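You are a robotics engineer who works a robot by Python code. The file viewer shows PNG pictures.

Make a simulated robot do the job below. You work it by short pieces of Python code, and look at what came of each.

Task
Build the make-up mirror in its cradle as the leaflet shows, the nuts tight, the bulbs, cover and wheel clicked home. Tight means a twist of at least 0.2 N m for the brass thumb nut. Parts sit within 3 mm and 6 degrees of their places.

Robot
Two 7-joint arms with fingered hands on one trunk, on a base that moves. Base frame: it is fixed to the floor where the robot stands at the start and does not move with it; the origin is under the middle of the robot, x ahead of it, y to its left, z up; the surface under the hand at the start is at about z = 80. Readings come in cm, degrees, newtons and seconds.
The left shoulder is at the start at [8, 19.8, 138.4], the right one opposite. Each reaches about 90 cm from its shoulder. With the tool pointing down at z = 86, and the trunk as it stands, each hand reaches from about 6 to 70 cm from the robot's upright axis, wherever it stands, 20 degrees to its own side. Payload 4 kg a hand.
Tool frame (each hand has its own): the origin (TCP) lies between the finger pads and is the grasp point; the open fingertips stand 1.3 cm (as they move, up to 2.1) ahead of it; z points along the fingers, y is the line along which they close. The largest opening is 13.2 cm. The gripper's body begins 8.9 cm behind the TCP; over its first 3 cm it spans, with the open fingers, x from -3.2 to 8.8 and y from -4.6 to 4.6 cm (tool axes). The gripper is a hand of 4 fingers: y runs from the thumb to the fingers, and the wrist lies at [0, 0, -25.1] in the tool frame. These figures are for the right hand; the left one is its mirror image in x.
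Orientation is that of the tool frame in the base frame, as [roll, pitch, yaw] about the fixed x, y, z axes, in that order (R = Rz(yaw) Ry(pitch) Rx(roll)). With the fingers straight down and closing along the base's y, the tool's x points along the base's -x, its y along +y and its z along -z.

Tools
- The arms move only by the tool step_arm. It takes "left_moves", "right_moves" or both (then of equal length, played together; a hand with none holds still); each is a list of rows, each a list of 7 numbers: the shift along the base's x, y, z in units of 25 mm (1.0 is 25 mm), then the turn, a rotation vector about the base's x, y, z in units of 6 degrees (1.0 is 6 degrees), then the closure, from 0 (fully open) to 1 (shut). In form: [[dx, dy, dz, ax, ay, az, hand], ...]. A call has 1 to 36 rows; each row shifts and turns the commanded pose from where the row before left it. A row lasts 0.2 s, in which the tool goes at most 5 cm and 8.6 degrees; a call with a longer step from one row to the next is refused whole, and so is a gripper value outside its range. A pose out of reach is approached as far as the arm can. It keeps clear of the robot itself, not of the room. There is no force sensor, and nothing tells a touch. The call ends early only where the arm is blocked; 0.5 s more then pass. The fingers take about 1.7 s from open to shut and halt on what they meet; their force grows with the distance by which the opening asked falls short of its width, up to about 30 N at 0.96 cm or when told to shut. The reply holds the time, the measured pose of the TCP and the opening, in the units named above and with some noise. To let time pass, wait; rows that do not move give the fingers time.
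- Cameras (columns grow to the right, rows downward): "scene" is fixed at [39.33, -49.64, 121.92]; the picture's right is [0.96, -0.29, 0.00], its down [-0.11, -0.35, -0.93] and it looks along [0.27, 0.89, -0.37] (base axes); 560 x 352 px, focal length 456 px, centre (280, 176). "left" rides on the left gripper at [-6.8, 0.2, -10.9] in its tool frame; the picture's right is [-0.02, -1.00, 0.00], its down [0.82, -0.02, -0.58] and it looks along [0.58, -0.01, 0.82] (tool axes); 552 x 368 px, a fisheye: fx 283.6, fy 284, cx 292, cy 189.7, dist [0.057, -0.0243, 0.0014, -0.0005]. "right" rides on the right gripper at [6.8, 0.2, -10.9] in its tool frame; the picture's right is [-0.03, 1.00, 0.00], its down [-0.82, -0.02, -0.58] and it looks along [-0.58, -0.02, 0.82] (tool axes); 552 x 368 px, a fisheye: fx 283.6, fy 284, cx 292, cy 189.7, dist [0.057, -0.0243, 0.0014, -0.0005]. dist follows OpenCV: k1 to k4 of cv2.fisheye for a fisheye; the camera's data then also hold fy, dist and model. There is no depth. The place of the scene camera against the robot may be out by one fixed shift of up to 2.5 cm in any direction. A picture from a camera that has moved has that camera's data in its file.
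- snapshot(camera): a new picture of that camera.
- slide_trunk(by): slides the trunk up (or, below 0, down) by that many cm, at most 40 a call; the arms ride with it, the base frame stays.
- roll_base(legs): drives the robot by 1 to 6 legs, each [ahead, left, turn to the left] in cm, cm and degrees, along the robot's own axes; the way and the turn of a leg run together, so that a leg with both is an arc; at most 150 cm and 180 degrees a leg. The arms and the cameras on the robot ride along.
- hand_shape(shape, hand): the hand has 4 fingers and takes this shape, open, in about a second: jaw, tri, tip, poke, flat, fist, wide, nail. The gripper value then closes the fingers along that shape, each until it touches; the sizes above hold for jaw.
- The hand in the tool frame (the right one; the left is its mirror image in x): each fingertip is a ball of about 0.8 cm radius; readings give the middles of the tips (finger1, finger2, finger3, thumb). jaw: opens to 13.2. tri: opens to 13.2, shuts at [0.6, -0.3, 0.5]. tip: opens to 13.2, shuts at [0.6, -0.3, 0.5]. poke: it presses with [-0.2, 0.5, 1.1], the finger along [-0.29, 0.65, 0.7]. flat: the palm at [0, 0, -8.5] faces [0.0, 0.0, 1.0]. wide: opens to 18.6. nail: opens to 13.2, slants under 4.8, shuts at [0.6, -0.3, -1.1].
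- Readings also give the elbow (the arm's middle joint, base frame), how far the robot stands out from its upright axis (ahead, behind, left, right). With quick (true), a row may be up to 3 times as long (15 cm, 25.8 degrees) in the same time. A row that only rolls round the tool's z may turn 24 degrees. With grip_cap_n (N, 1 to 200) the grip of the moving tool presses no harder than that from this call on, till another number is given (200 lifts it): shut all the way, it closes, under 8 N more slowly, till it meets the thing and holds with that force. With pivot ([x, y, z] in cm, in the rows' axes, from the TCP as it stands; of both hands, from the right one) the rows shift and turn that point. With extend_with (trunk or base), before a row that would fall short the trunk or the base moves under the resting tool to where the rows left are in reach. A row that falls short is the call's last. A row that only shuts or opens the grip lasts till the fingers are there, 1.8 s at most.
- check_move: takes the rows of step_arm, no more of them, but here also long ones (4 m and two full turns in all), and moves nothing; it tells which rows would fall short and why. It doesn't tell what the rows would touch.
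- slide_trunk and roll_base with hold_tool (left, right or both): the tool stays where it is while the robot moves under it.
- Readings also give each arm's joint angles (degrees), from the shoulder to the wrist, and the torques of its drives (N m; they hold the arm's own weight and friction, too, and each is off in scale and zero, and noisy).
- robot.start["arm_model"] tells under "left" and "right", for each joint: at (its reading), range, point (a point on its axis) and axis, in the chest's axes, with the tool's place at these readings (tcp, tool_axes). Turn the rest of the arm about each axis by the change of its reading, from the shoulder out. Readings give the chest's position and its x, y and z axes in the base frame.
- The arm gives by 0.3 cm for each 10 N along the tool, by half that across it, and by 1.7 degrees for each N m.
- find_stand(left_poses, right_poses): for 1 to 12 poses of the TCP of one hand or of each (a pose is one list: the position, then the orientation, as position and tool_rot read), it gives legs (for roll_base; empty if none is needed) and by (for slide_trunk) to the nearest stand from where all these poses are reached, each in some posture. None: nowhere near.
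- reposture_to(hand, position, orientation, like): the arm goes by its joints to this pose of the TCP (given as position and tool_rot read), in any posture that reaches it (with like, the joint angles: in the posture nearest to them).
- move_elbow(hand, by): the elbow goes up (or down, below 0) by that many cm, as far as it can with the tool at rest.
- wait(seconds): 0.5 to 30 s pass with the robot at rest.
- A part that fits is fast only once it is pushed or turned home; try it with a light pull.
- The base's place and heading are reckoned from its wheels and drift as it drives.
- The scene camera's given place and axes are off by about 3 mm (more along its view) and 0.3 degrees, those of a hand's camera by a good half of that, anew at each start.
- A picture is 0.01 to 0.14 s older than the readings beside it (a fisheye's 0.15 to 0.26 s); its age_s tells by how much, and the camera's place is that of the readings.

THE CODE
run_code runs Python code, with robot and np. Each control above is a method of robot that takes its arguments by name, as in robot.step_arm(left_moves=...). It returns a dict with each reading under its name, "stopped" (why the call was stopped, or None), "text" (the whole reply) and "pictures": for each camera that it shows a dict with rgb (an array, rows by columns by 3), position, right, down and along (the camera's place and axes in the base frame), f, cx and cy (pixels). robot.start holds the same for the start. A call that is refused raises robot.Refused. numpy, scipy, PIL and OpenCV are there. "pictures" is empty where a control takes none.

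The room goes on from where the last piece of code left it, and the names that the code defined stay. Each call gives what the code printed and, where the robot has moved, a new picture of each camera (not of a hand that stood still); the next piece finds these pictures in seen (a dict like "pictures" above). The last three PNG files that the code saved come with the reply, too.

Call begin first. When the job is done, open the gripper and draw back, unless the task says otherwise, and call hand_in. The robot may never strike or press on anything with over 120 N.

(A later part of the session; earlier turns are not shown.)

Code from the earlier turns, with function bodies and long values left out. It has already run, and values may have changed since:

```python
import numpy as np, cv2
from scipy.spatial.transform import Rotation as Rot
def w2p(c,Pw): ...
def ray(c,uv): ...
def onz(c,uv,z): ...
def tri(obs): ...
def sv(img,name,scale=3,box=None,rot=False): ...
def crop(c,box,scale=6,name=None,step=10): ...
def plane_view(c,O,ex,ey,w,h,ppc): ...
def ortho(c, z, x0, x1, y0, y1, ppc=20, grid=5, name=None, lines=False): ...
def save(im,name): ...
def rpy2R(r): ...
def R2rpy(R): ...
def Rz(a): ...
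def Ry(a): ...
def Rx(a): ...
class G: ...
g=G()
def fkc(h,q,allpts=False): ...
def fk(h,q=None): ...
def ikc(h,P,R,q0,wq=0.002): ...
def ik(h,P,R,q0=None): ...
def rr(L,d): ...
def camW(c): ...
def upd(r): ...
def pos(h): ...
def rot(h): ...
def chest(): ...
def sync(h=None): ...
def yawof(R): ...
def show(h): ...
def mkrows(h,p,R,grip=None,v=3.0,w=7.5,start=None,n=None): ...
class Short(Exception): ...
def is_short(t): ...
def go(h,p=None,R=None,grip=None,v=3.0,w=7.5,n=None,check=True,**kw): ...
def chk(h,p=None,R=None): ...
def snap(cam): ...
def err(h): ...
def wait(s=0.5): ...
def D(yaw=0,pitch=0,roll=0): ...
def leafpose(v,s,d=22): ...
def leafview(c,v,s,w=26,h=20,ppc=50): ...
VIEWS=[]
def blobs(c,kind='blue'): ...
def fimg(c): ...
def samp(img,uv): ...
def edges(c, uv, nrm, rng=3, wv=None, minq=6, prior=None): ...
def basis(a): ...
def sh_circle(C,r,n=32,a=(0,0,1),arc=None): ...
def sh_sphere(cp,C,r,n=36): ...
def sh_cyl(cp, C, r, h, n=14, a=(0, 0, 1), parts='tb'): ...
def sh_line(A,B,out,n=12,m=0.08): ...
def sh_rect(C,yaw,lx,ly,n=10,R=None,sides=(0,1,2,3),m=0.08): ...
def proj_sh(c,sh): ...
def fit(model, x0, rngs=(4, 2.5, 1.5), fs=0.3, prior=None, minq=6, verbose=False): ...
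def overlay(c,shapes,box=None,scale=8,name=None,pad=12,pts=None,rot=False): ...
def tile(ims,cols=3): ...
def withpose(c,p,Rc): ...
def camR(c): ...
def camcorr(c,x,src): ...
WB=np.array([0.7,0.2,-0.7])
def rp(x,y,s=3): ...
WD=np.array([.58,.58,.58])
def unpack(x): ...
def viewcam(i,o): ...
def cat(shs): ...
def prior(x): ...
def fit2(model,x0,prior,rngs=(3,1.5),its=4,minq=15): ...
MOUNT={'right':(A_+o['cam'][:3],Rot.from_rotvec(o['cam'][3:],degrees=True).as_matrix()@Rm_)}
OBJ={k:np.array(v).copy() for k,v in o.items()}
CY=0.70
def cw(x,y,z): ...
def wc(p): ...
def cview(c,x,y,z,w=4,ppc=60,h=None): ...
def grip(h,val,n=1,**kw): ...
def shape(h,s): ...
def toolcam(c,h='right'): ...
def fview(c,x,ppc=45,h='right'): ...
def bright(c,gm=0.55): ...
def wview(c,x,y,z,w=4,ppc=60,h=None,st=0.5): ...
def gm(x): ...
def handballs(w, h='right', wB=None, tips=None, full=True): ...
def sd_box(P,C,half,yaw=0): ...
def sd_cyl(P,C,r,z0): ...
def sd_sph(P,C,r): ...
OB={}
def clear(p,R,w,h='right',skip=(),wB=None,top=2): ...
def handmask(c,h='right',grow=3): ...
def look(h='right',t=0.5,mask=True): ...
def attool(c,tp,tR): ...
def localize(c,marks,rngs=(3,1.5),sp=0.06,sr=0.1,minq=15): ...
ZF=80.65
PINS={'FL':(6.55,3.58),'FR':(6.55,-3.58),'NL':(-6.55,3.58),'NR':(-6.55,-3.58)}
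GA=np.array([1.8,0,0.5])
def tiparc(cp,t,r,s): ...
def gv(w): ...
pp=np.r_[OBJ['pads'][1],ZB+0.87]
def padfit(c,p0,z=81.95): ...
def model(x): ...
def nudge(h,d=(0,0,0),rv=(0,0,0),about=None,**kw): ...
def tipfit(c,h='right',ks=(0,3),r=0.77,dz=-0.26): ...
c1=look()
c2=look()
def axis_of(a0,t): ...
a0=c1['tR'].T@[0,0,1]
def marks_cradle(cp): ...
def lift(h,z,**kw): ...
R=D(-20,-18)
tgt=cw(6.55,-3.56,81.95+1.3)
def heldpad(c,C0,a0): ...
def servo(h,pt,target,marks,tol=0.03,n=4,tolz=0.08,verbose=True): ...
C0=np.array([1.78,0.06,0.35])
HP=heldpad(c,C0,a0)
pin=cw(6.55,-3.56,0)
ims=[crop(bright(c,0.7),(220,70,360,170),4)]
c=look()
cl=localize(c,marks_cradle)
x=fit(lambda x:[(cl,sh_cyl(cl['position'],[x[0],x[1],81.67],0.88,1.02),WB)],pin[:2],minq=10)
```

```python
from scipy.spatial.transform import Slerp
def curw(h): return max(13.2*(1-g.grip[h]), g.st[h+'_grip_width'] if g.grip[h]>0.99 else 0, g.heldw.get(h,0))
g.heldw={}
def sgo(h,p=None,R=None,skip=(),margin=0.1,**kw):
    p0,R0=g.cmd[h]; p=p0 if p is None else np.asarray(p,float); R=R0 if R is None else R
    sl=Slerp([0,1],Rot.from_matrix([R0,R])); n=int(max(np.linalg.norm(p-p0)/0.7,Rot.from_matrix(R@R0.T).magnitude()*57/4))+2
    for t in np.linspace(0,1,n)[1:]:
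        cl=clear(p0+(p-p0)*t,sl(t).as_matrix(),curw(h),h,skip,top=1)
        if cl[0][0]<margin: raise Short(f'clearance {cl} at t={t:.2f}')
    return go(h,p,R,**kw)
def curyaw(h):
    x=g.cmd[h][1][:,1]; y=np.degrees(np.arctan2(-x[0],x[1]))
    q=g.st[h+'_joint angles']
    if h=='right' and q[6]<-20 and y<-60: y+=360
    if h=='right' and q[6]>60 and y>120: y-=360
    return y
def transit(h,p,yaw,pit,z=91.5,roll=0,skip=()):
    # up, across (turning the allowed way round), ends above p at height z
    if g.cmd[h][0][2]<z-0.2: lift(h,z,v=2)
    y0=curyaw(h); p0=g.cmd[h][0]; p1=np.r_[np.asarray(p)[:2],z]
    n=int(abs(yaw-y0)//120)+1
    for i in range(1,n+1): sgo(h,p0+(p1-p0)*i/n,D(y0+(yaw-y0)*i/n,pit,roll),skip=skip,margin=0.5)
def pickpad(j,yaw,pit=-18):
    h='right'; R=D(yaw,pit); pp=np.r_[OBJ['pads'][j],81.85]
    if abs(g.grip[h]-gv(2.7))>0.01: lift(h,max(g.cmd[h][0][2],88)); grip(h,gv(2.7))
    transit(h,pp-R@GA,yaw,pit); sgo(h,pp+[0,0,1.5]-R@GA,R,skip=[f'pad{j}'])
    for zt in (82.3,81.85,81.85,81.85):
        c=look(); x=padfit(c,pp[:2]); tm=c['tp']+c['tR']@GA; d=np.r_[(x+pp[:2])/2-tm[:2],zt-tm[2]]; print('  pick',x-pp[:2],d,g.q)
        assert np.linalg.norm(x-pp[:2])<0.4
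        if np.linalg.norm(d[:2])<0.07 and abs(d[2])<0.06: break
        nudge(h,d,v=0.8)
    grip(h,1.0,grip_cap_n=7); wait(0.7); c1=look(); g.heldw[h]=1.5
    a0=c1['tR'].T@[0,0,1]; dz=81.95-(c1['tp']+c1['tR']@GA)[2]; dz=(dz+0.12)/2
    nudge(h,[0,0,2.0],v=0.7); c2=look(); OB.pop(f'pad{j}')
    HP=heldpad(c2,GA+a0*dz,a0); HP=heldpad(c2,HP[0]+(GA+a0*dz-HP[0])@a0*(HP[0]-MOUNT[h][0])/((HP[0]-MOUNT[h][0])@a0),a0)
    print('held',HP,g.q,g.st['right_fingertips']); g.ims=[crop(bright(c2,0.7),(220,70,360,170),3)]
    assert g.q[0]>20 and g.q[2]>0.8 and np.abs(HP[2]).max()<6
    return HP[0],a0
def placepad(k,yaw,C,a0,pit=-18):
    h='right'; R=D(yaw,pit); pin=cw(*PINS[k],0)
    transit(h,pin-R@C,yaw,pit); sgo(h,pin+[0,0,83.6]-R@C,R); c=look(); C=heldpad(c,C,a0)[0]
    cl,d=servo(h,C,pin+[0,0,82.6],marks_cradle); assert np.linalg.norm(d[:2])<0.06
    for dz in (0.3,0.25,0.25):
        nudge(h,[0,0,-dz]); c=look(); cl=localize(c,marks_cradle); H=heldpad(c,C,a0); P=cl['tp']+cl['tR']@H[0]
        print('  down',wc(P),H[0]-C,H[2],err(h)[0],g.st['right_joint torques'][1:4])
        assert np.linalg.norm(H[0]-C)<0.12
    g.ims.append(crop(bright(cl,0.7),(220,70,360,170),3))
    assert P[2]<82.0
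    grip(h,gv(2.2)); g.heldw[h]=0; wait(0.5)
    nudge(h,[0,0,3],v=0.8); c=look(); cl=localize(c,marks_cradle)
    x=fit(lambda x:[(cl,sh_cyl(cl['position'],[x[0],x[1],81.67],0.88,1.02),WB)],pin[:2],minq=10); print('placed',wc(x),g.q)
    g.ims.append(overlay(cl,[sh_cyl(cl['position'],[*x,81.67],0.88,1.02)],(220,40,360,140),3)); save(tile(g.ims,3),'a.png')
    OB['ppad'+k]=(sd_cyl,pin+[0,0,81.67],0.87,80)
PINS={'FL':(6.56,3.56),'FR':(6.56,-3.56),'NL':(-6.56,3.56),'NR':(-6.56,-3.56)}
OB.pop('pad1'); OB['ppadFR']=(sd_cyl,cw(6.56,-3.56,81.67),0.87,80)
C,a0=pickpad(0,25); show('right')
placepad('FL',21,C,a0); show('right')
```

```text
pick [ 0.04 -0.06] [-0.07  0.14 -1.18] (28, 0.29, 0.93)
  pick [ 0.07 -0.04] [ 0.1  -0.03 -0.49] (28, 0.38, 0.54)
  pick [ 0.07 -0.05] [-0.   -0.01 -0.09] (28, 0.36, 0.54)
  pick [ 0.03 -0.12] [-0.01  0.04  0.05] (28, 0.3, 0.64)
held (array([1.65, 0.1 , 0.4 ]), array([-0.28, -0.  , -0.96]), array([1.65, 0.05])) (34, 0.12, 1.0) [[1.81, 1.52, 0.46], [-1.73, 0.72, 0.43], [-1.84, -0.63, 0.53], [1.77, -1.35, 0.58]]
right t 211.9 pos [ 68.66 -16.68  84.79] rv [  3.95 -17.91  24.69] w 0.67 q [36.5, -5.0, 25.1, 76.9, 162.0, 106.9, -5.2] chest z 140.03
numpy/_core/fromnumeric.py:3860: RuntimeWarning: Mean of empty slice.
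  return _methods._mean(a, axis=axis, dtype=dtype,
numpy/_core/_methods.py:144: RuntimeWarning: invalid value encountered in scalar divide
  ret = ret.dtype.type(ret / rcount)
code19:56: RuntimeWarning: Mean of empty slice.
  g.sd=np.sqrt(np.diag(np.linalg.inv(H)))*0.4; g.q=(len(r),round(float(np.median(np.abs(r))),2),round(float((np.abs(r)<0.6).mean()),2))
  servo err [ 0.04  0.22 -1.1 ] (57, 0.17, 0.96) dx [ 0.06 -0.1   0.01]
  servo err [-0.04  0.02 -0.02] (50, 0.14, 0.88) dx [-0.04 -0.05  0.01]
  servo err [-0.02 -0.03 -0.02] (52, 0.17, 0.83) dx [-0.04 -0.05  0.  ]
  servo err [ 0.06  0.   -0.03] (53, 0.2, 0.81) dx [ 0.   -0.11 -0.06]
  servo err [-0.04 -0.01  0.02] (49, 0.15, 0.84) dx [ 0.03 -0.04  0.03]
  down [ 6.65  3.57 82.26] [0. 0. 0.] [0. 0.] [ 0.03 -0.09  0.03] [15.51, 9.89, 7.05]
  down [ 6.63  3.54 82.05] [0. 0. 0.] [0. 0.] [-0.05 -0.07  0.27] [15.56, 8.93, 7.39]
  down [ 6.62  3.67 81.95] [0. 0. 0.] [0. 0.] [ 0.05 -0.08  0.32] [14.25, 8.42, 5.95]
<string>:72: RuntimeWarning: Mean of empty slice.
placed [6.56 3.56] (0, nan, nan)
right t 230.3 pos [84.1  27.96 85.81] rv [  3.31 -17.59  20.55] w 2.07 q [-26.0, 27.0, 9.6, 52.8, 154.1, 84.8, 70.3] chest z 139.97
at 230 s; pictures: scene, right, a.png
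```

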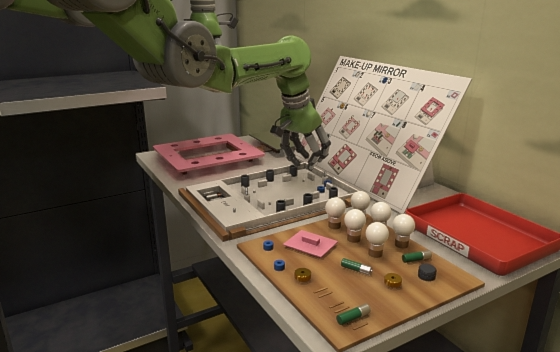

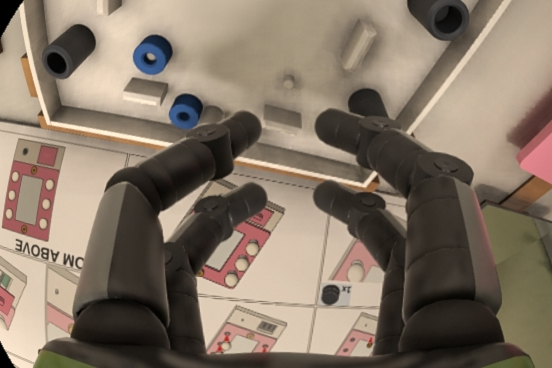

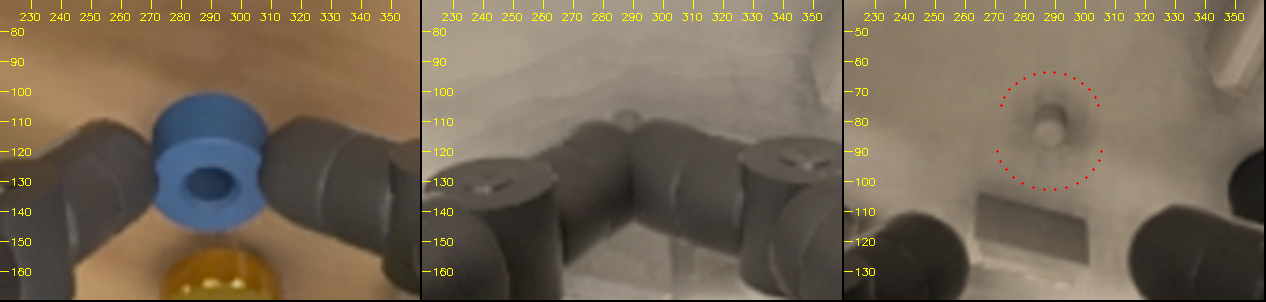

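```python
OB.pop('ppadFL')
c=VIEWS[-1]; cl=localize(c,marks_cradle)
p=onz(cl,(185,116),81.67); x=fit(lambda x:[(cl,sh_cyl(cl['position'],[x[0],x[1],x[2]],0.88,1.02),WB)],p,minq=10,prior=lambda x:(x[2]-81.67)*3); print(wc(x),g.q); FALL=x
idx=[i for i,v in enumerate(VIEWS) if 'rp' in v]
for i in idx: print(i,VIEWS[i]['rp']+VIEWS[i]['rR']@GA,VIEWS[i]['tips'][[0,3]].ravel())
overlay(cl,[sh_cyl(cl['position'],x,0.88,1.02)],(110,30,300,150),7,'a.png')
```

```text
[ 9.89 -1.54 81.69] (29, 0.09, 1.0)
21 [ 63.65 -11.09  85.26] [ 1.8   2.07  0.5   1.82 -2.19  0.52]
22 [ 63.64 -11.19  83.15] [ 1.8   2.07  0.5   1.82 -2.19  0.52]
23 [ 63.84 -11.14  82.23] [ 1.8   2.07  0.5   1.82 -2.19  0.52]
24 [ 63.81 -11.2   82.42] [ 1.8   2.07  0.5   1.82 -2.19  0.52]
25 [ 63.78 -11.2   82.37] [ 1.8   2.07  0.5   1.82 -2.19  0.52]
26 [ 63.74 -11.23  82.25] [ 1.8   2.07  0.5   1.82 -2.19  0.52]
27 [ 63.73 -11.15  82.1 ] [ 1.8   2.07  0.5   1.82 -2.19  0.52]
28 [ 63.77 -11.19  82.02] [ 1.8   2.07  0.5   1.82 -2.19  0.52]
29 [ 63.74 -11.29  81.8 ] [ 1.8   2.07  0.5   1.82 -2.19  0.52]
30 [ 63.7  -11.29  81.75] [ 1.75  2.17  0.48  1.82 -2.19  0.52]
31 [ 63.74 -11.17  81.8 ] [ 1.83  2.18  0.54  1.82 -2.19  0.52]
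32 [ 63.72 -11.24  81.79] [ 1.81  2.19  0.5   1.82 -2.19  0.52]
33 [ 63.73 -11.24  81.8 ] [ 1.81  2.14  0.53  1.79 -2.19  0.61]
34 [ 63.73 -11.23  81.78] [ 1.82  2.23  0.51  1.77 -2.23  0.49]
35 [ 63.78 -11.14  81.88] [ 1.75  2.33  0.62  1.73 -2.24  0.51]
36 [ 63.68 -11.07  81.85] [ 1.78  2.29  0.53  1.73 -2.24  0.51]
37 [ 63.75 -11.15  81.77] [ 1.81  1.47  0.48  1.78 -1.47  0.51]
38 [ 63.58 -11.11  83.69] [ 1.81  1.47  0.48  1.78 -1.47  0.51]
39 [82.81 20.11 84.45] [ 1.81  1.47  0.48  1.78 -1.37  0.68]
40 [82.8  20.11 84.45] [ 1.81  1.47  0.48  1.78 -1.37  0.68]
41 [82.87 20.17 82.41] [ 1.81  1.47  0.48  1.78 -1.37  0.68]
42 [82.73 20.27 82.49] [ 1.81  1.47  0.48  1.78 -1.37  0.68]
43 [82.78 20.34 82.18] [ 1.81  1.47  0.48  1.78 -1.37  0.68]
44 [82.61 20.3  81.96] [ 1.85  1.55  0.61  1.86 -1.25  0.42]
45 [82.67 20.29 81.77] [ 1.85  1.55  0.61  1.86 -1.25  0.42]
46 [82.65 20.31 81.73] [ 1.8   1.86  0.56  1.88 -1.86  0.54]
47 [82.78 20.44 84.63] [ 1.8   1.86  0.56  1.88 -1.86  0.54]
48 [ 67.19 -17.53  83.48] [ 1.83  2.11  0.57  1.95 -2.17  0.4 ]
49 [ 67.03 -17.35  82.34] [ 1.83  2.11  0.57  1.95 -2.17  0.4 ]
50 [ 67.14 -17.38  81.94] [ 1.83  2.11  0.57  1.95 -2.17  0.4 ]
51 [ 67.12 -17.47  81.8 ] [ 1.75  2.09  0.52  1.86 -2.18  0.45]
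52 [ 67.09 -17.41  81.79] [ 1.81  1.52  0.46  1.79 -1.29  0.49]
53 [ 67.25 -17.41  83.81] [ 1.81  1.52  0.46  1.77 -1.35  0.58]
54 [82.54 27.13 83.55] [ 1.78  0.62  0.56  1.82 -0.5   0.43]
55 [82.53 27.13 83.55] [ 1.78  0.62  0.56  1.82 -0.5   0.43]
56 [82.71 27.29 82.47] [ 1.78  0.62  0.56  1.82 -0.5   0.43]
57 [82.68 27.34 82.48] [ 1.78  0.62  0.56  1.82 -0.5   0.43]
58 [82.56 27.36 82.55] [ 1.78  0.62  0.56  1.82 -0.5   0.43]
59 [82.63 27.3  82.41] [ 1.78  0.62  0.56  1.82 -0.5   0.43]
60 [82.73 27.4  82.03] [ 1.78  0.62  0.56  1.82 -0.5   0.43]
61 [82.64 27.33 81.93] [ 1.78  0.62  0.56  1.82 -0.5   0.43]
62 [82.65 27.44 81.75] [ 1.8   0.52  0.35  1.88 -0.37  0.38]
63 [82.67 27.4  84.73] [ 1.85  1.88  0.57  1.71 -1.88  0.65]
at 230 s; pictures: a.png
```

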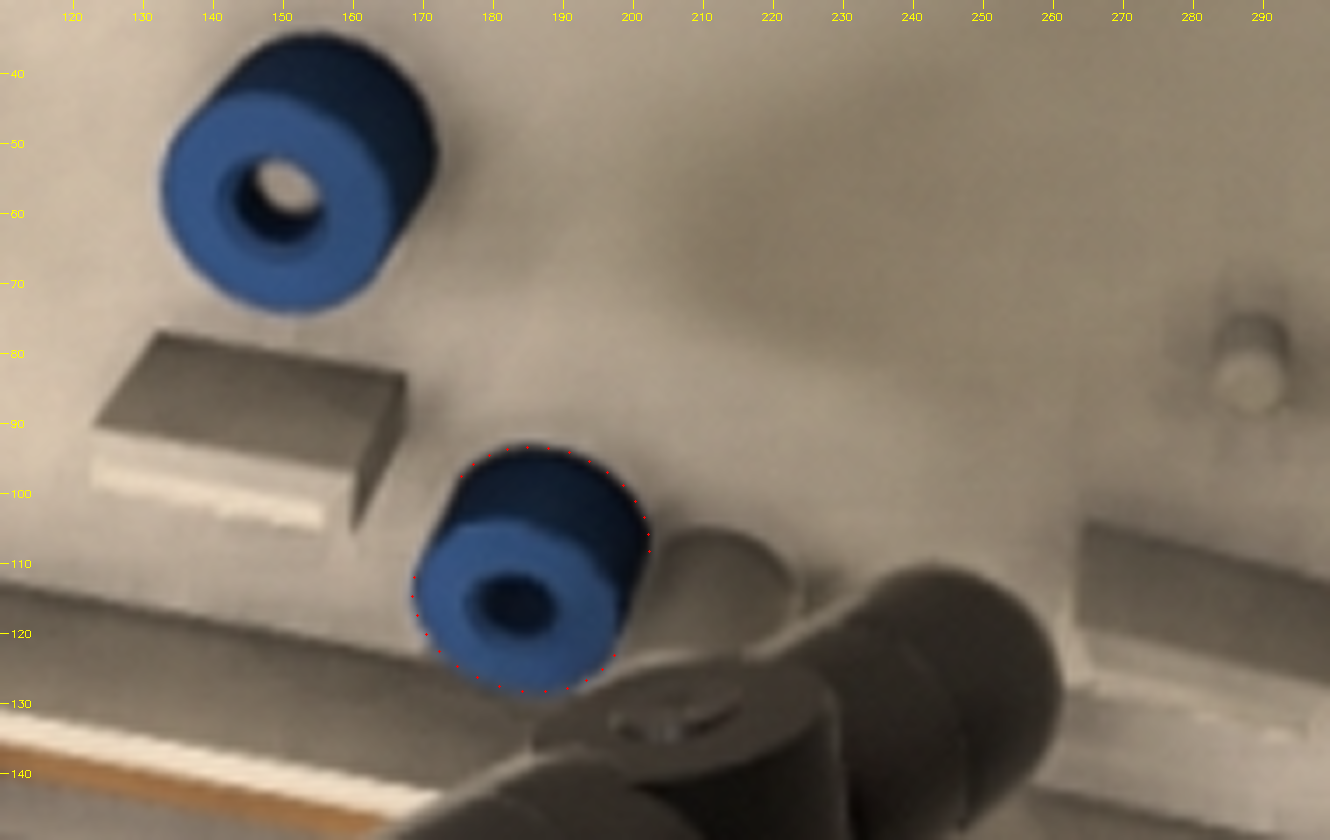

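```python
a0=D(0,-18).T@[0,0,1]
for i in (36,37,38,39,41,43,45,51,52,53):
    H=heldpad(VIEWS[i],np.array([1.75,0.06,0.35]),a0); print(i,H[0],H[2],g.q)
save(tile([crop(bright(VIEWS[i],0.6),(245,90,335,155),6) for i in (36,37,38,51,52,53)],3),'a.png')
```

```text
36 [1.72 0.02 0.33] [-0.22 -0.26] (40, 0.09, 0.97)
37 [1.76 0.08 0.35] [ 0.03 -0.42] (34, 0.19, 0.94)
38 [1.78 0.08 0.35] [ 1.16 -0.3 ] (33, 0.2, 1.0)
39 [1.75 0.06 0.36] [-0.59  1.13] (33, 0.07, 1.0)
41 [1.77 0.07 0.35] [1.07 0.45] (24, 0.06, 1.0)
43 [1.76 0.06 0.35] [0.58 0.64] (16, 0.06, 1.0)
45 [1.74 0.09 0.35] [1.23 0.59] (14, 0.04, 1.0)
51 [ 1.75 -0.01  0.34] [ 0.77 -0.3 ] (40, 0.17, 1.0)
52 [1.65 0.13 0.3 ] [ 1.55 -0.32] (33, 0.12, 1.0)
53 [1.68 0.1  0.32] [1.24 0.01] (34, 0.03, 1.0)
at 230 s; pictures: a.png
```

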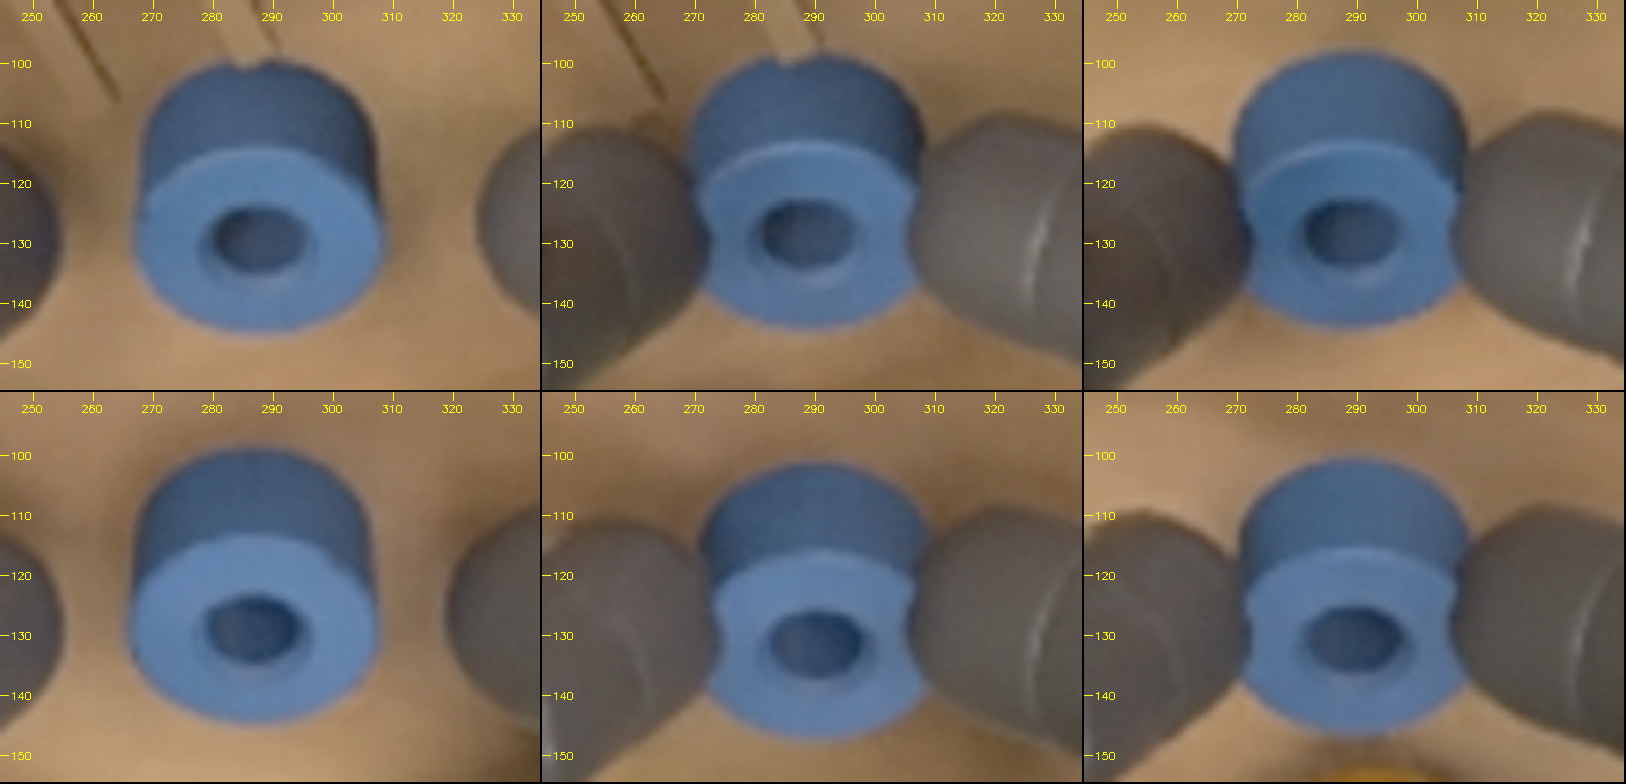

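```python
h='right'
lift(h,90); shape(h,'poke'); wait(0.5); print(g.st['right_fingertips'])
TP=np.array([0,-0.05,0.6]); R=D(0,-12); pf=cw(9.89,-1.54,0)
go(h,pf+[0,0,89]-R@TP,R); show(h)
go(h,pf+[0,0,84]-R@TP,R); c=look(mask=False); cl=localize(c,marks_cradle); print(cl['dx'],g.q)
print('tip',wc(cl['tp']+cl['tR']@TP))
tc=toolcam(c)
overlay(bright(cl,0.7),[sh_cyl(cl['position'],pf+[0,0,81.67],0.88,1.02),sh_sphere(cl['position'],cl['tp']+cl['tR']@TP,0.8)],(160,50,420,250),5,'a.png')
```

```text
[[1.78, 1.09, -3.27], [-1.71, 1.06, -3.33], [-1.76, -1.11, -3.35], [0.04, 0.03, 0.54]]
right t 234.4 pos [85.98 22.42 89.74] rv [  0.01 -12.     0.1 ] w 0.01 q [-21.7, 30.6, 12.7, 51.1, 144.9, 99.9, 80.4] chest z 139.97
[-0.03 -0.06  0.   -0.01  0.01 -0.07] (51, 0.08, 0.98)
tip [ 9.84 -1.53 84.17]
at 236 s; pictures: scene, right, a.png
```

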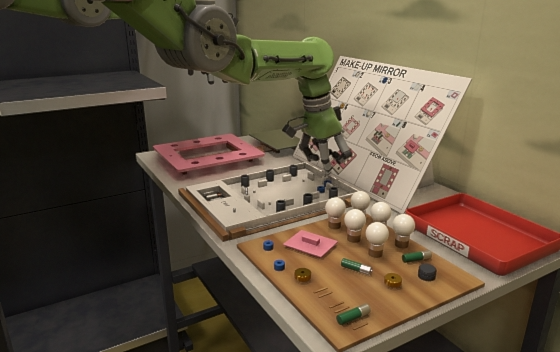

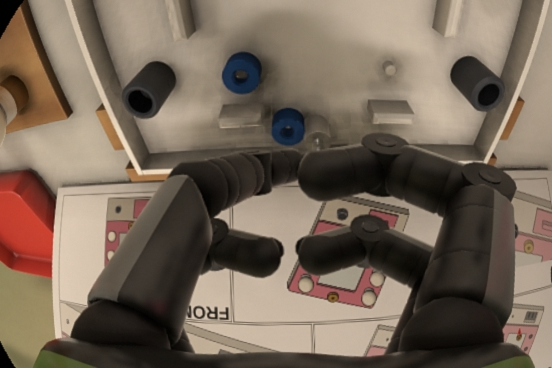

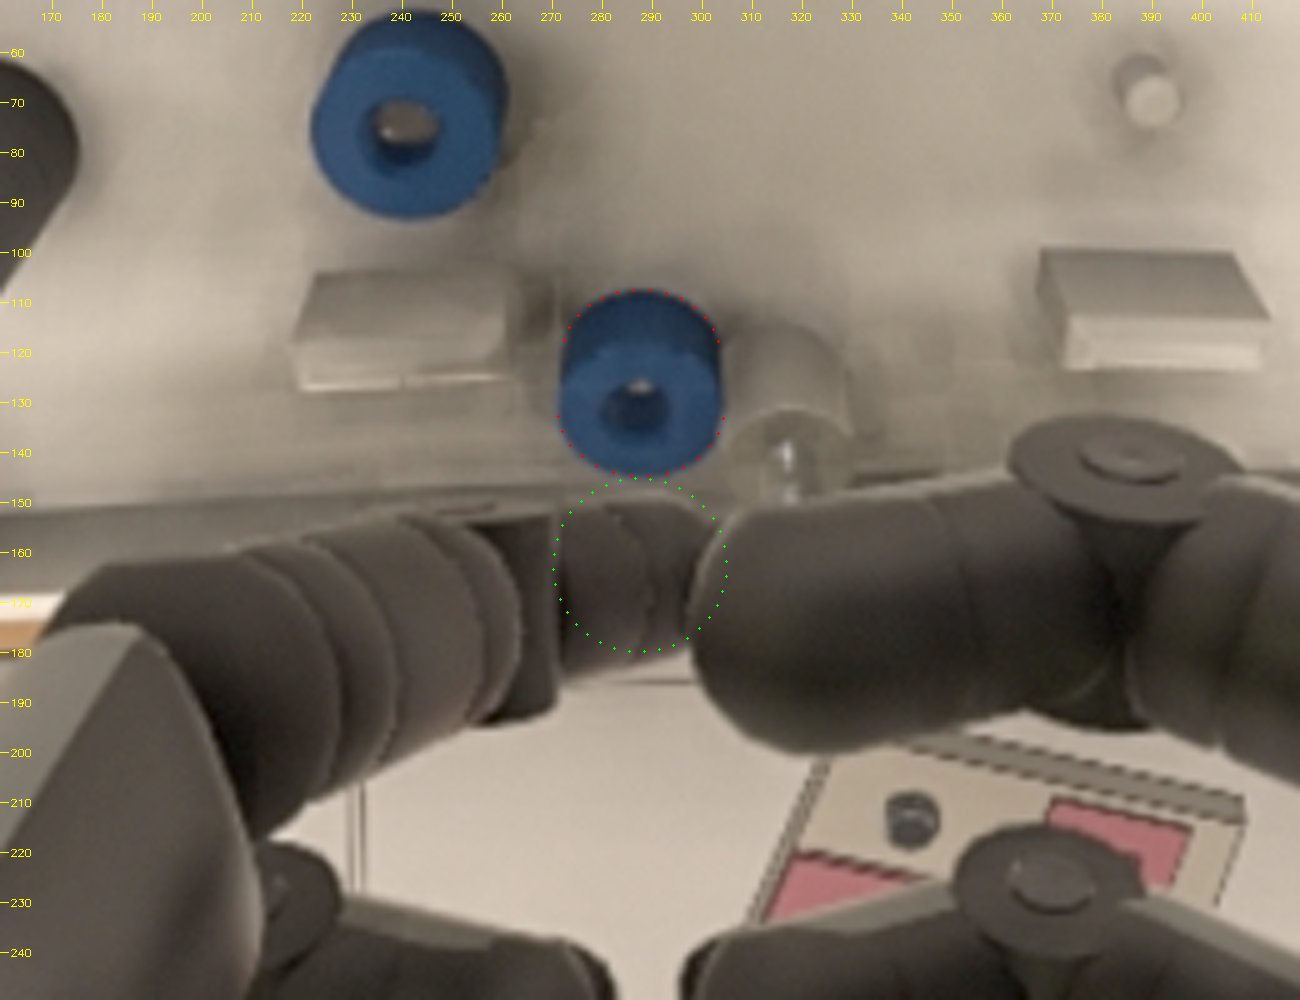

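```python
TP=np.array([-0.05,0.0,0.6])
cl,d=servo(h,TP,cw(9.89,-1.6,82.8),lambda cp:marks_cradle(cp),tol=0.06,n=2)
ims=[]
for i in range(6):
    nudge(h,[0,0,-0.1]); c=look(mask=False); cl=localize(c,marks_cradle); P=cl['tp']+cl['tR']@TP
    print(wc(P),'cmd z',(g.cmd[h][0]+g.cmd[h][1]@TP)[2].round(2),g.st['right_joint torques'][1:4],g.st['right_fingertips'][3])
ims.append(crop(bright(cl,0.7),(220,90,360,210),4))
save(tile(ims),'a.png')
```

```text
servo err [ 0.01 -0.12 -1.4 ] (49, 0.09, 1.0) dx [-0.02 -0.05  0.01]
  servo err [-0.    0.07  0.03] (50, 0.11, 0.96) dx [ 0.04 -0.07 -0.  ]
  servo err [-0.    0.06  0.02] (47, 0.07, 0.98) dx [ 0.05 -0.06  0.  ]
[ 9.9  -1.7  82.67] cmd z 82.55 [16.75, 10.02, 6.49] [0.04, 0.03, 0.54]
[ 9.9  -1.7  82.67] cmd z 82.45 [17.16, 9.71, 7.01] [0.04, 0.03, 0.54]
[ 9.88 -1.66 82.51] cmd z 82.35 [16.49, 9.74, 6.72] [0.04, 0.03, 0.54]
[ 9.81 -1.71 82.39] cmd z 82.25 [16.82, 10.35, 7.09] [0.04, 0.03, 0.54]
[ 9.81 -1.71 82.4 ] cmd z 82.15 [17.16, 9.72, 6.75] [0.04, 0.03, 0.54]
[ 9.85 -1.7  82.3 ] cmd z 82.05 [15.55, 8.77, 6.08] [-0.03, 0.13, 0.4]
at 245 s; pictures: scene, right, a.png
```

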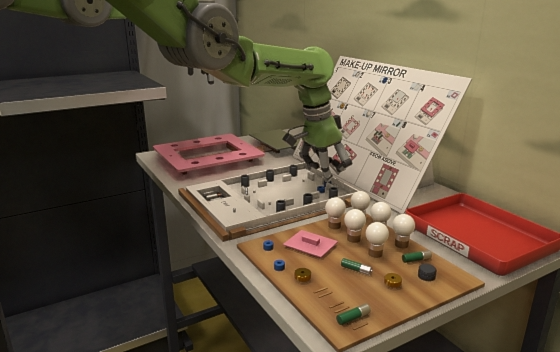

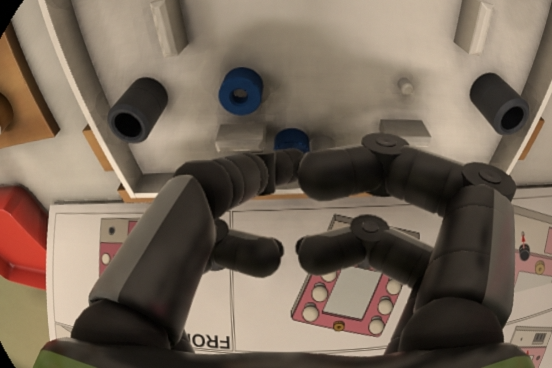

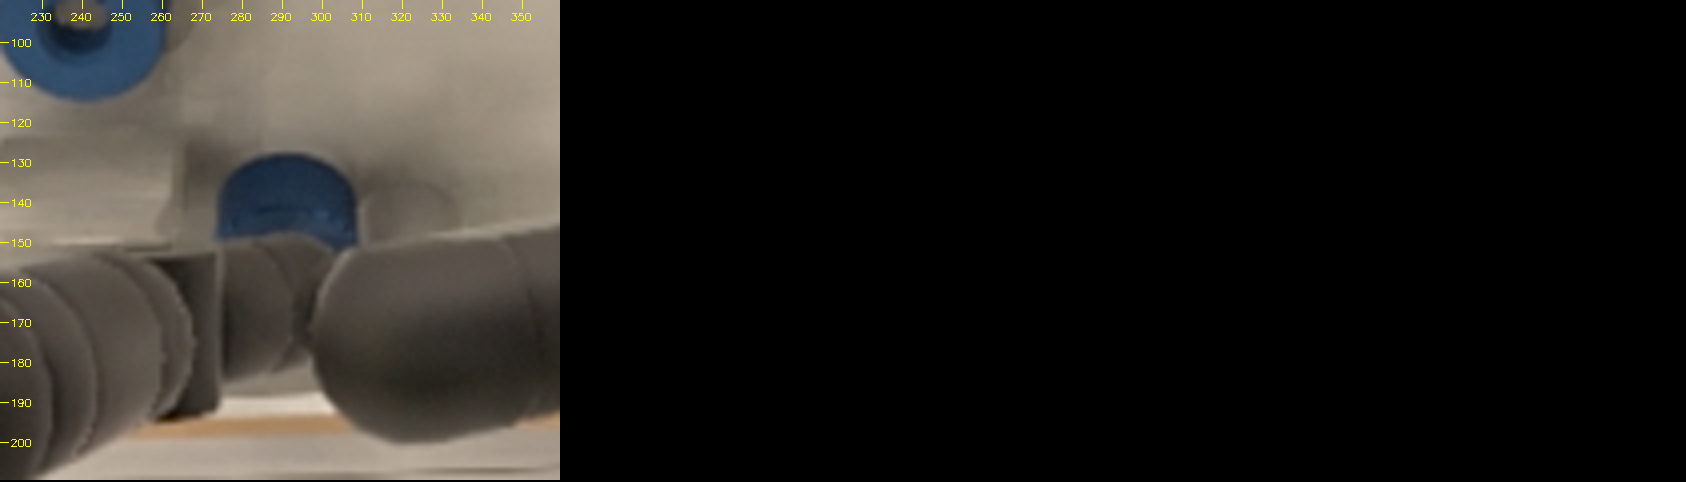

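```python
ims=[]
for i in range(3):
    nudge(h,Rz(CY)@[-0.5,0,0],v=0.25); c=look(mask=False); cl=localize(c,marks_cradle); P=cl['tp']+cl['tR']@TP
    print(wc(P),g.st['right_joint torques'][1:4],g.st['right_fingertips'][3]); ims.append(crop(bright(cl,0.7),(220,90,360,210),4))
save(tile(ims),'a.png')
```

```text
[ 9.39 -1.74 82.3 ] [14.68, 8.15, 5.47] [-0.05, -0.07, 0.52]
[ 8.95 -1.73 82.28] [13.96, 7.84, 5.29] [0.0, -0.01, 0.57]
[ 8.44 -1.66 82.27] [14.07, 7.68, 5.29] [0.0, -0.04, 0.49]
at 249 s; pictures: scene, right, a.png
```

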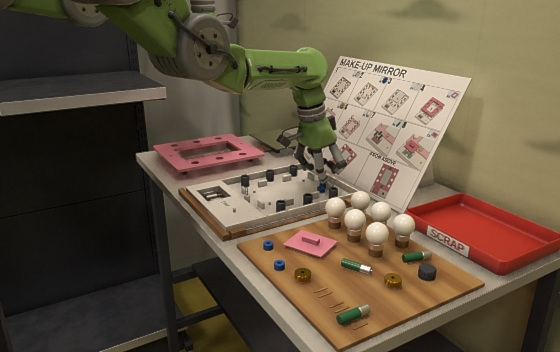

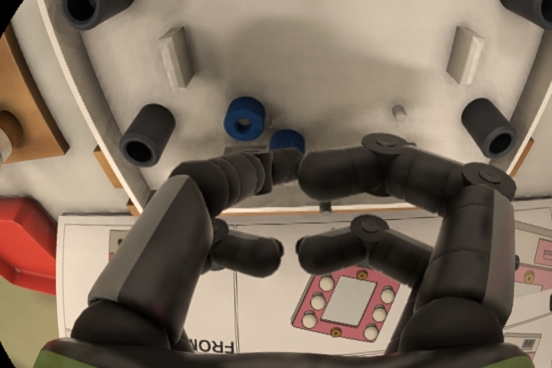

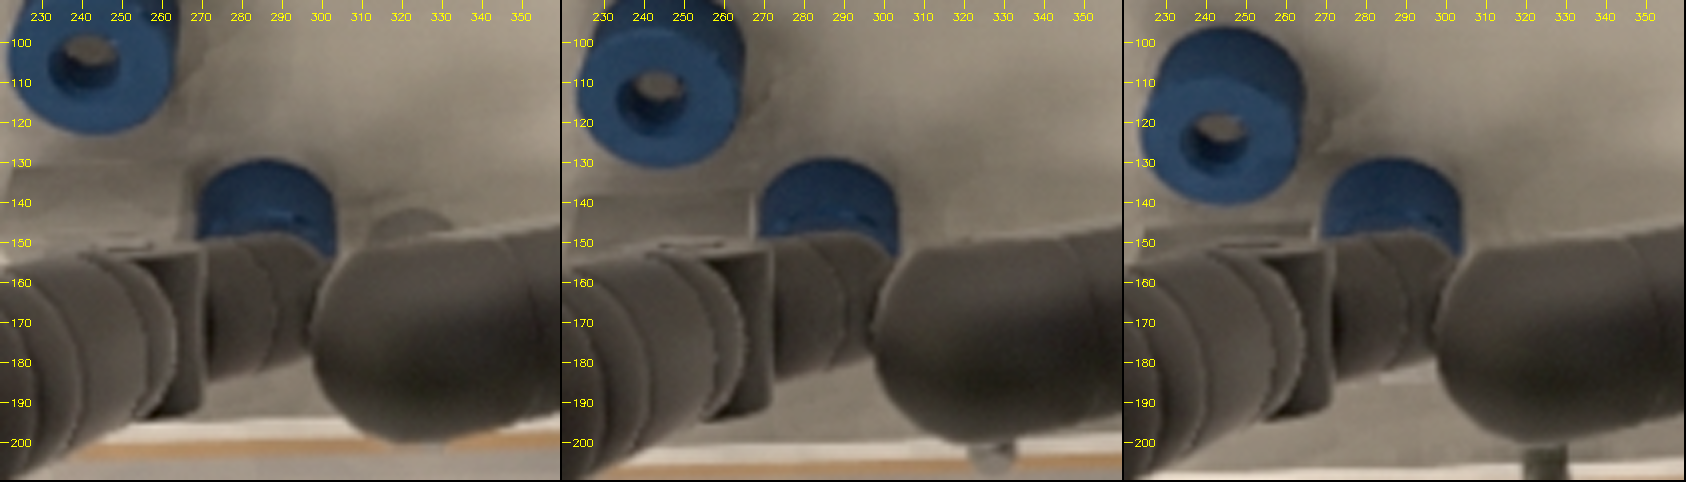

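```python
nudge(h,Rz(CY)@[-2,1.2,0],v=0.3); nudge(h,Rz(CY)@[-4.0,0.5,0],v=0.3); c=look(mask=False)
ims=[crop(bright(c,0.7),(220,90,360,210),4)]
nudge(h,[0,0,1],v=0.5); lift(h,88.5); shape(h,'tip'); grip(h,gv(2.7))
R=D(21,-18); pp=cw(2.5,0,81.5)
sgo(h,pp+[0,0,3]-R@GA,R); c=look(); cl=localize(c,marks_cradle)
x=padfit(cl,pp[:2],81.67); x=padfit(cl,x,81.67); print(wc(x),g.q); pp[:2]=x
ims.append(overlay(bright(cl,0.7),[sh_cyl(cl['position'],[*x,81.67],0.88,1.02)],(220,40,360,160),4)); save(tile(ims,2),'a.png')
```

```text
[ 2.38 -0.2 ] (28, 0.24, 1.0)
at 262 s; pictures: scene, right, a.png
```

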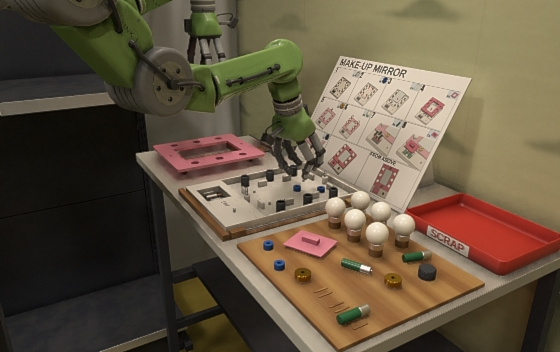

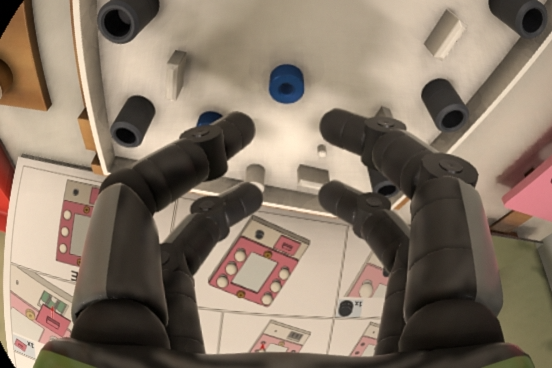

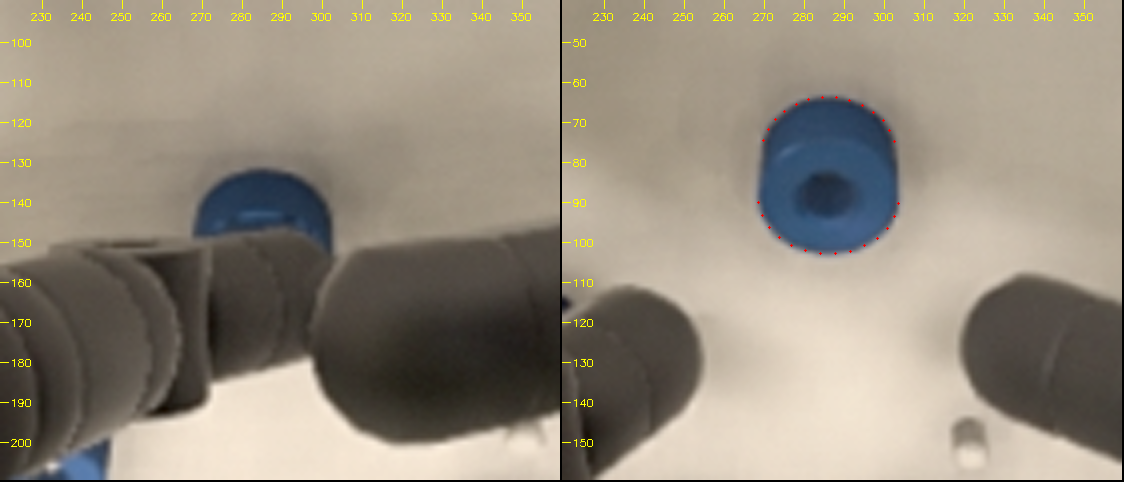

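```python
GC=np.array([1.8,0.06,0.5])
def align_pad(pp,zf,marks=None):
    # tips down to the surface zf, pad between them
    for zt in (zf+1.3,zf+0.8,zf+0.8,zf+0.8,zf+0.8):
        c=look(); 
        if marks: c=localize(c,marks)
        x=padfit(c,pp[:2],zf+1.02); tm=c['tp']+c['tR']@GC; d=np.r_[x-tm[:2],zt-tm[2]]; print('  pick',x-pp[:2],d,g.q)
        assert np.linalg.norm(x-pp[:2])<0.4
        if np.linalg.norm(d[:2])<0.05 and abs(d[2])<0.06: break
        nudge(h,d,v=0.8)
    return c
c0=align_pad(pp,ZF,marks_cradle)
a0=c0['tR'].T@[0,0,1]; C0=GC+a0*0.22
print(heldpad(c0,C0,a0))
grip(h,1.0,grip_cap_n=5); wait(0.7); c1=look(); print(heldpad(c1,C0,a0),g.st['right_fingertips'])
nudge(h,[0,0,0.7],v=0.7); ims=[c0,c1]
for i in range(4):
    c=look(t=2.5 if i else 0.5); print(heldpad(c,C0,a0),g.st['right_fingertips'],g.st['right_grip_width']); ims.append(c)
save(tile([crop(bright(k,0.6),(245,90,335,155),6) for k in ims],3),'a.png')
```

```text
pick [ 0. -0.] [ 0.05 -0.1  -2.66] (28, 0.23, 1.0)
  pick [-0.   -0.01] [-0.05 -0.09 -0.58] (28, 0.36, 1.0)
  pick [-0.   -0.02] [-0.06  0.05 -0.11] (28, 0.29, 0.93)
  pick [-0.   -0.01] [-0.05  0.01 -0.09] (28, 0.31, 0.96)
  pick [-0.01 -0.01] [-0.   -0.04 -0.09] (28, 0.27, 0.75)
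(array([1.79, 0.01, 0.31]), array([-0.31, -0.01, -0.95]), array([0.16, 0.76]))
(array([1.65, 0.1 , 0.26]), array([-0.31, -0.  , -0.95]), array([0.49, 0.2 ])) [[1.78, 1.61, 0.46], [-1.9, 0.71, 0.47], [-1.76, -0.47, 0.47], [1.85, -1.28, 0.46]]
(array([1.66, 0.09, 0.27]), array([-0.32, -0.02, -0.95]), array([-0.62,  0.95])) [[1.78, 1.61, 0.46], [-1.9, 0.71, 0.47], [-1.76, -0.47, 0.47], [1.83, -1.43, 0.55]] 0.81
(array([1.66, 0.09, 0.27]), array([-0.32, -0.01, -0.95]), array([-0.31,  0.82])) [[1.78, 1.61, 0.46], [-1.9, 0.71, 0.47], [-1.76, -0.47, 0.47], [1.83, -1.43, 0.55]] 0.81
(array([1.66, 0.13, 0.27]), array([-0.31,  0.02, -0.95]), array([ 0.37, -1.01])) [[1.78, 1.61, 0.46], [-1.9, 0.71, 0.47], [-1.76, -0.47, 0.47], [1.78, -1.39, 0.49]] 0.92
(array([1.66, 0.12, 0.27]), array([-0.3 ,  0.01, -0.95]), array([ 0.66, -0.32])) [[1.78, 1.61, 0.46], [-1.9, 0.71, 0.47], [-1.76, -0.47, 0.47], [1.78, -1.39, 0.49]] 0.92
at 278 s; pictures: scene, right, a.png
```

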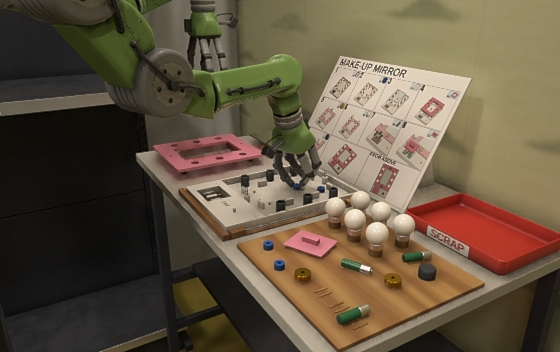

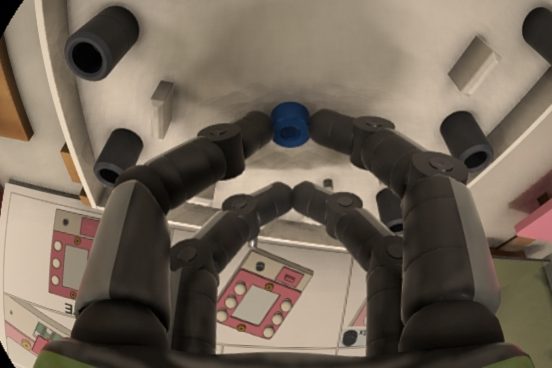

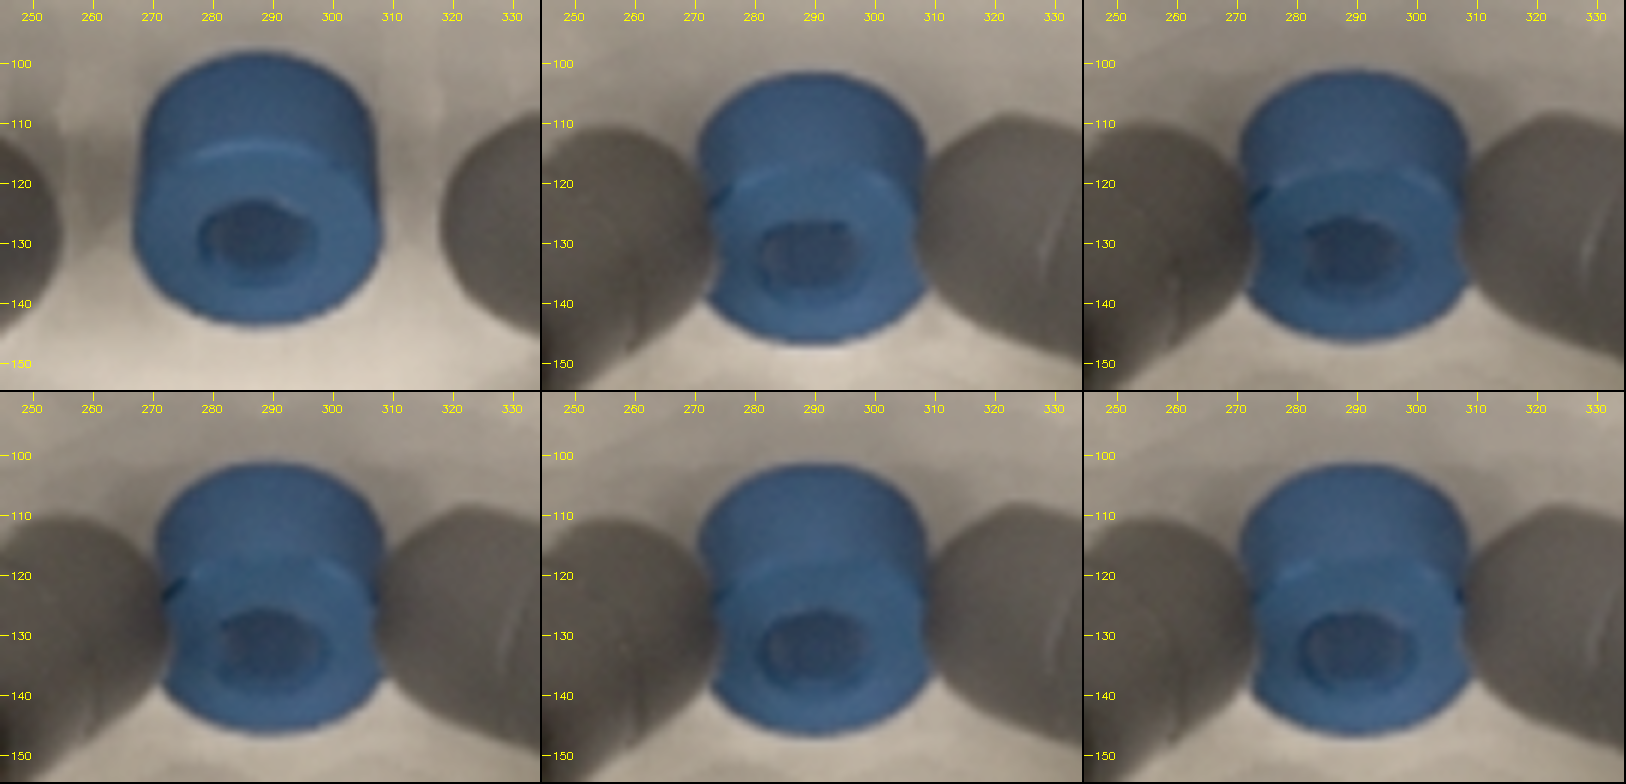

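```python
c1l=localize(c1,marks_cradle); c1l['mask']=handmask(c1,grow=0); x=padfit(c1l,pp[:2],81.67); print(wc(x)-wc(pp[:2]),g.q)
C=c1l['tR'].T@(np.r_[x,81.67]-c1l['tp']); print(C)
g.heldw[h]=1.5
def heldchk(c,C,a0):
    H=heldpad(c,C,a0)
    assert g.q[0]>8, 'pad not seen in the fingers'
    assert c['tips'][0,1]-c['tips'][3,1]>2.4, 'pinch is empty'
    return H
def placepad2(k,C,a0,R=None):
    pin=cw(*PINS[k],0)
    c=look(); C=heldchk(c,C,a0)[0]
    cl,d=servo(h,C,pin+[0,0,82.6],marks_cradle,tol=0.04); assert np.linalg.norm(d[:2])<0.08
    for dz in (0.3,0.25,0.25):
        nudge(h,[0,0,-dz]); c=look(); cl=localize(c,marks_cradle); H=heldchk(c,C,a0); P=cl['tp']+cl['tR']@H[0]
        print('  down',wc(P),H[0]-C,H[2],err(h)[0],g.st['right_joint torques'][1:4])
        g.ims.append(crop(bright(cl,0.7),(220,70,360,170),3)); save(tile(g.ims,3),'a.png')
        assert np.linalg.norm(H[0]-C)<0.15
    assert P[2]<82.0
def release_pad(k):
    pin=cw(*PINS[k],0)
    grip(h,gv(2.2)); g.heldw[h]=0; wait(0.5)
    nudge(h,[0,0,3],v=0.8); c=look(); cl=localize(c,marks_cradle)
    x=fit(lambda x:[(cl,sh_cyl(cl['position'],[x[0],x[1],81.67],0.88,1.02),WB)],pin[:2],minq=10); print('placed',wc(x),g.q)
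    g.ims.append(overlay(cl,[sh_cyl(cl['position'],[*x,81.67],0.88,1.02)],(220,40,360,140),3)); save(tile(g.ims,3),'a.png')
    OB['ppad'+k]=(sd_cyl,pin+[0,0,81.67],0.87,80)
g.ims=[]
R=D(21,-18); lift(h,g.cmd[h][0][2]+0.8,v=0.7)
sgo(h,cw(*PINS['FL'],83.1)-R@C,R,v=0.8)
placepad2('FL',C,a0)
```

```text
[0.11 0.05] (23, 0.17, 0.7)
[1.61 0.1  0.39]
  servo err [ 0.14  0.11 -0.67] (54, 0.16, 0.89) dx [ 0.06 -0.08  0.03]
  servo err [-0.01  0.   -0.09] (52, 0.19, 0.83) dx [ 0.02 -0.16  0.03]
  servo err [ 0.   -0.05  0.02] (50, 0.19, 0.88) dx [ 0.04 -0.13 -0.01]
  servo err [-0.01  0.03  0.01] (50, 0.16, 0.82) dx [0.08 0.03 0.07]
  down [ 6.53  3.58 82.4 ] [ 0.   -0.   -0.01] [ 1.19 -0.54] [-0.27  0.06  0.33] [15.37, 10.15, 7.0]
  down [ 6.6   3.57 81.98] [-0.   -0.01 -0.01] [ 1.16 -0.12] [-0.12 -0.09  0.18] [15.87, 9.91, 6.95]
  down [ 6.6   3.54 81.78] [ 0.01  0.03 -0.  ] [ 0.   -0.15] [ 0.02 -0.11  0.27] [16.05, 10.17, 7.44]
at 289 s; pictures: scene, right, a.png
```

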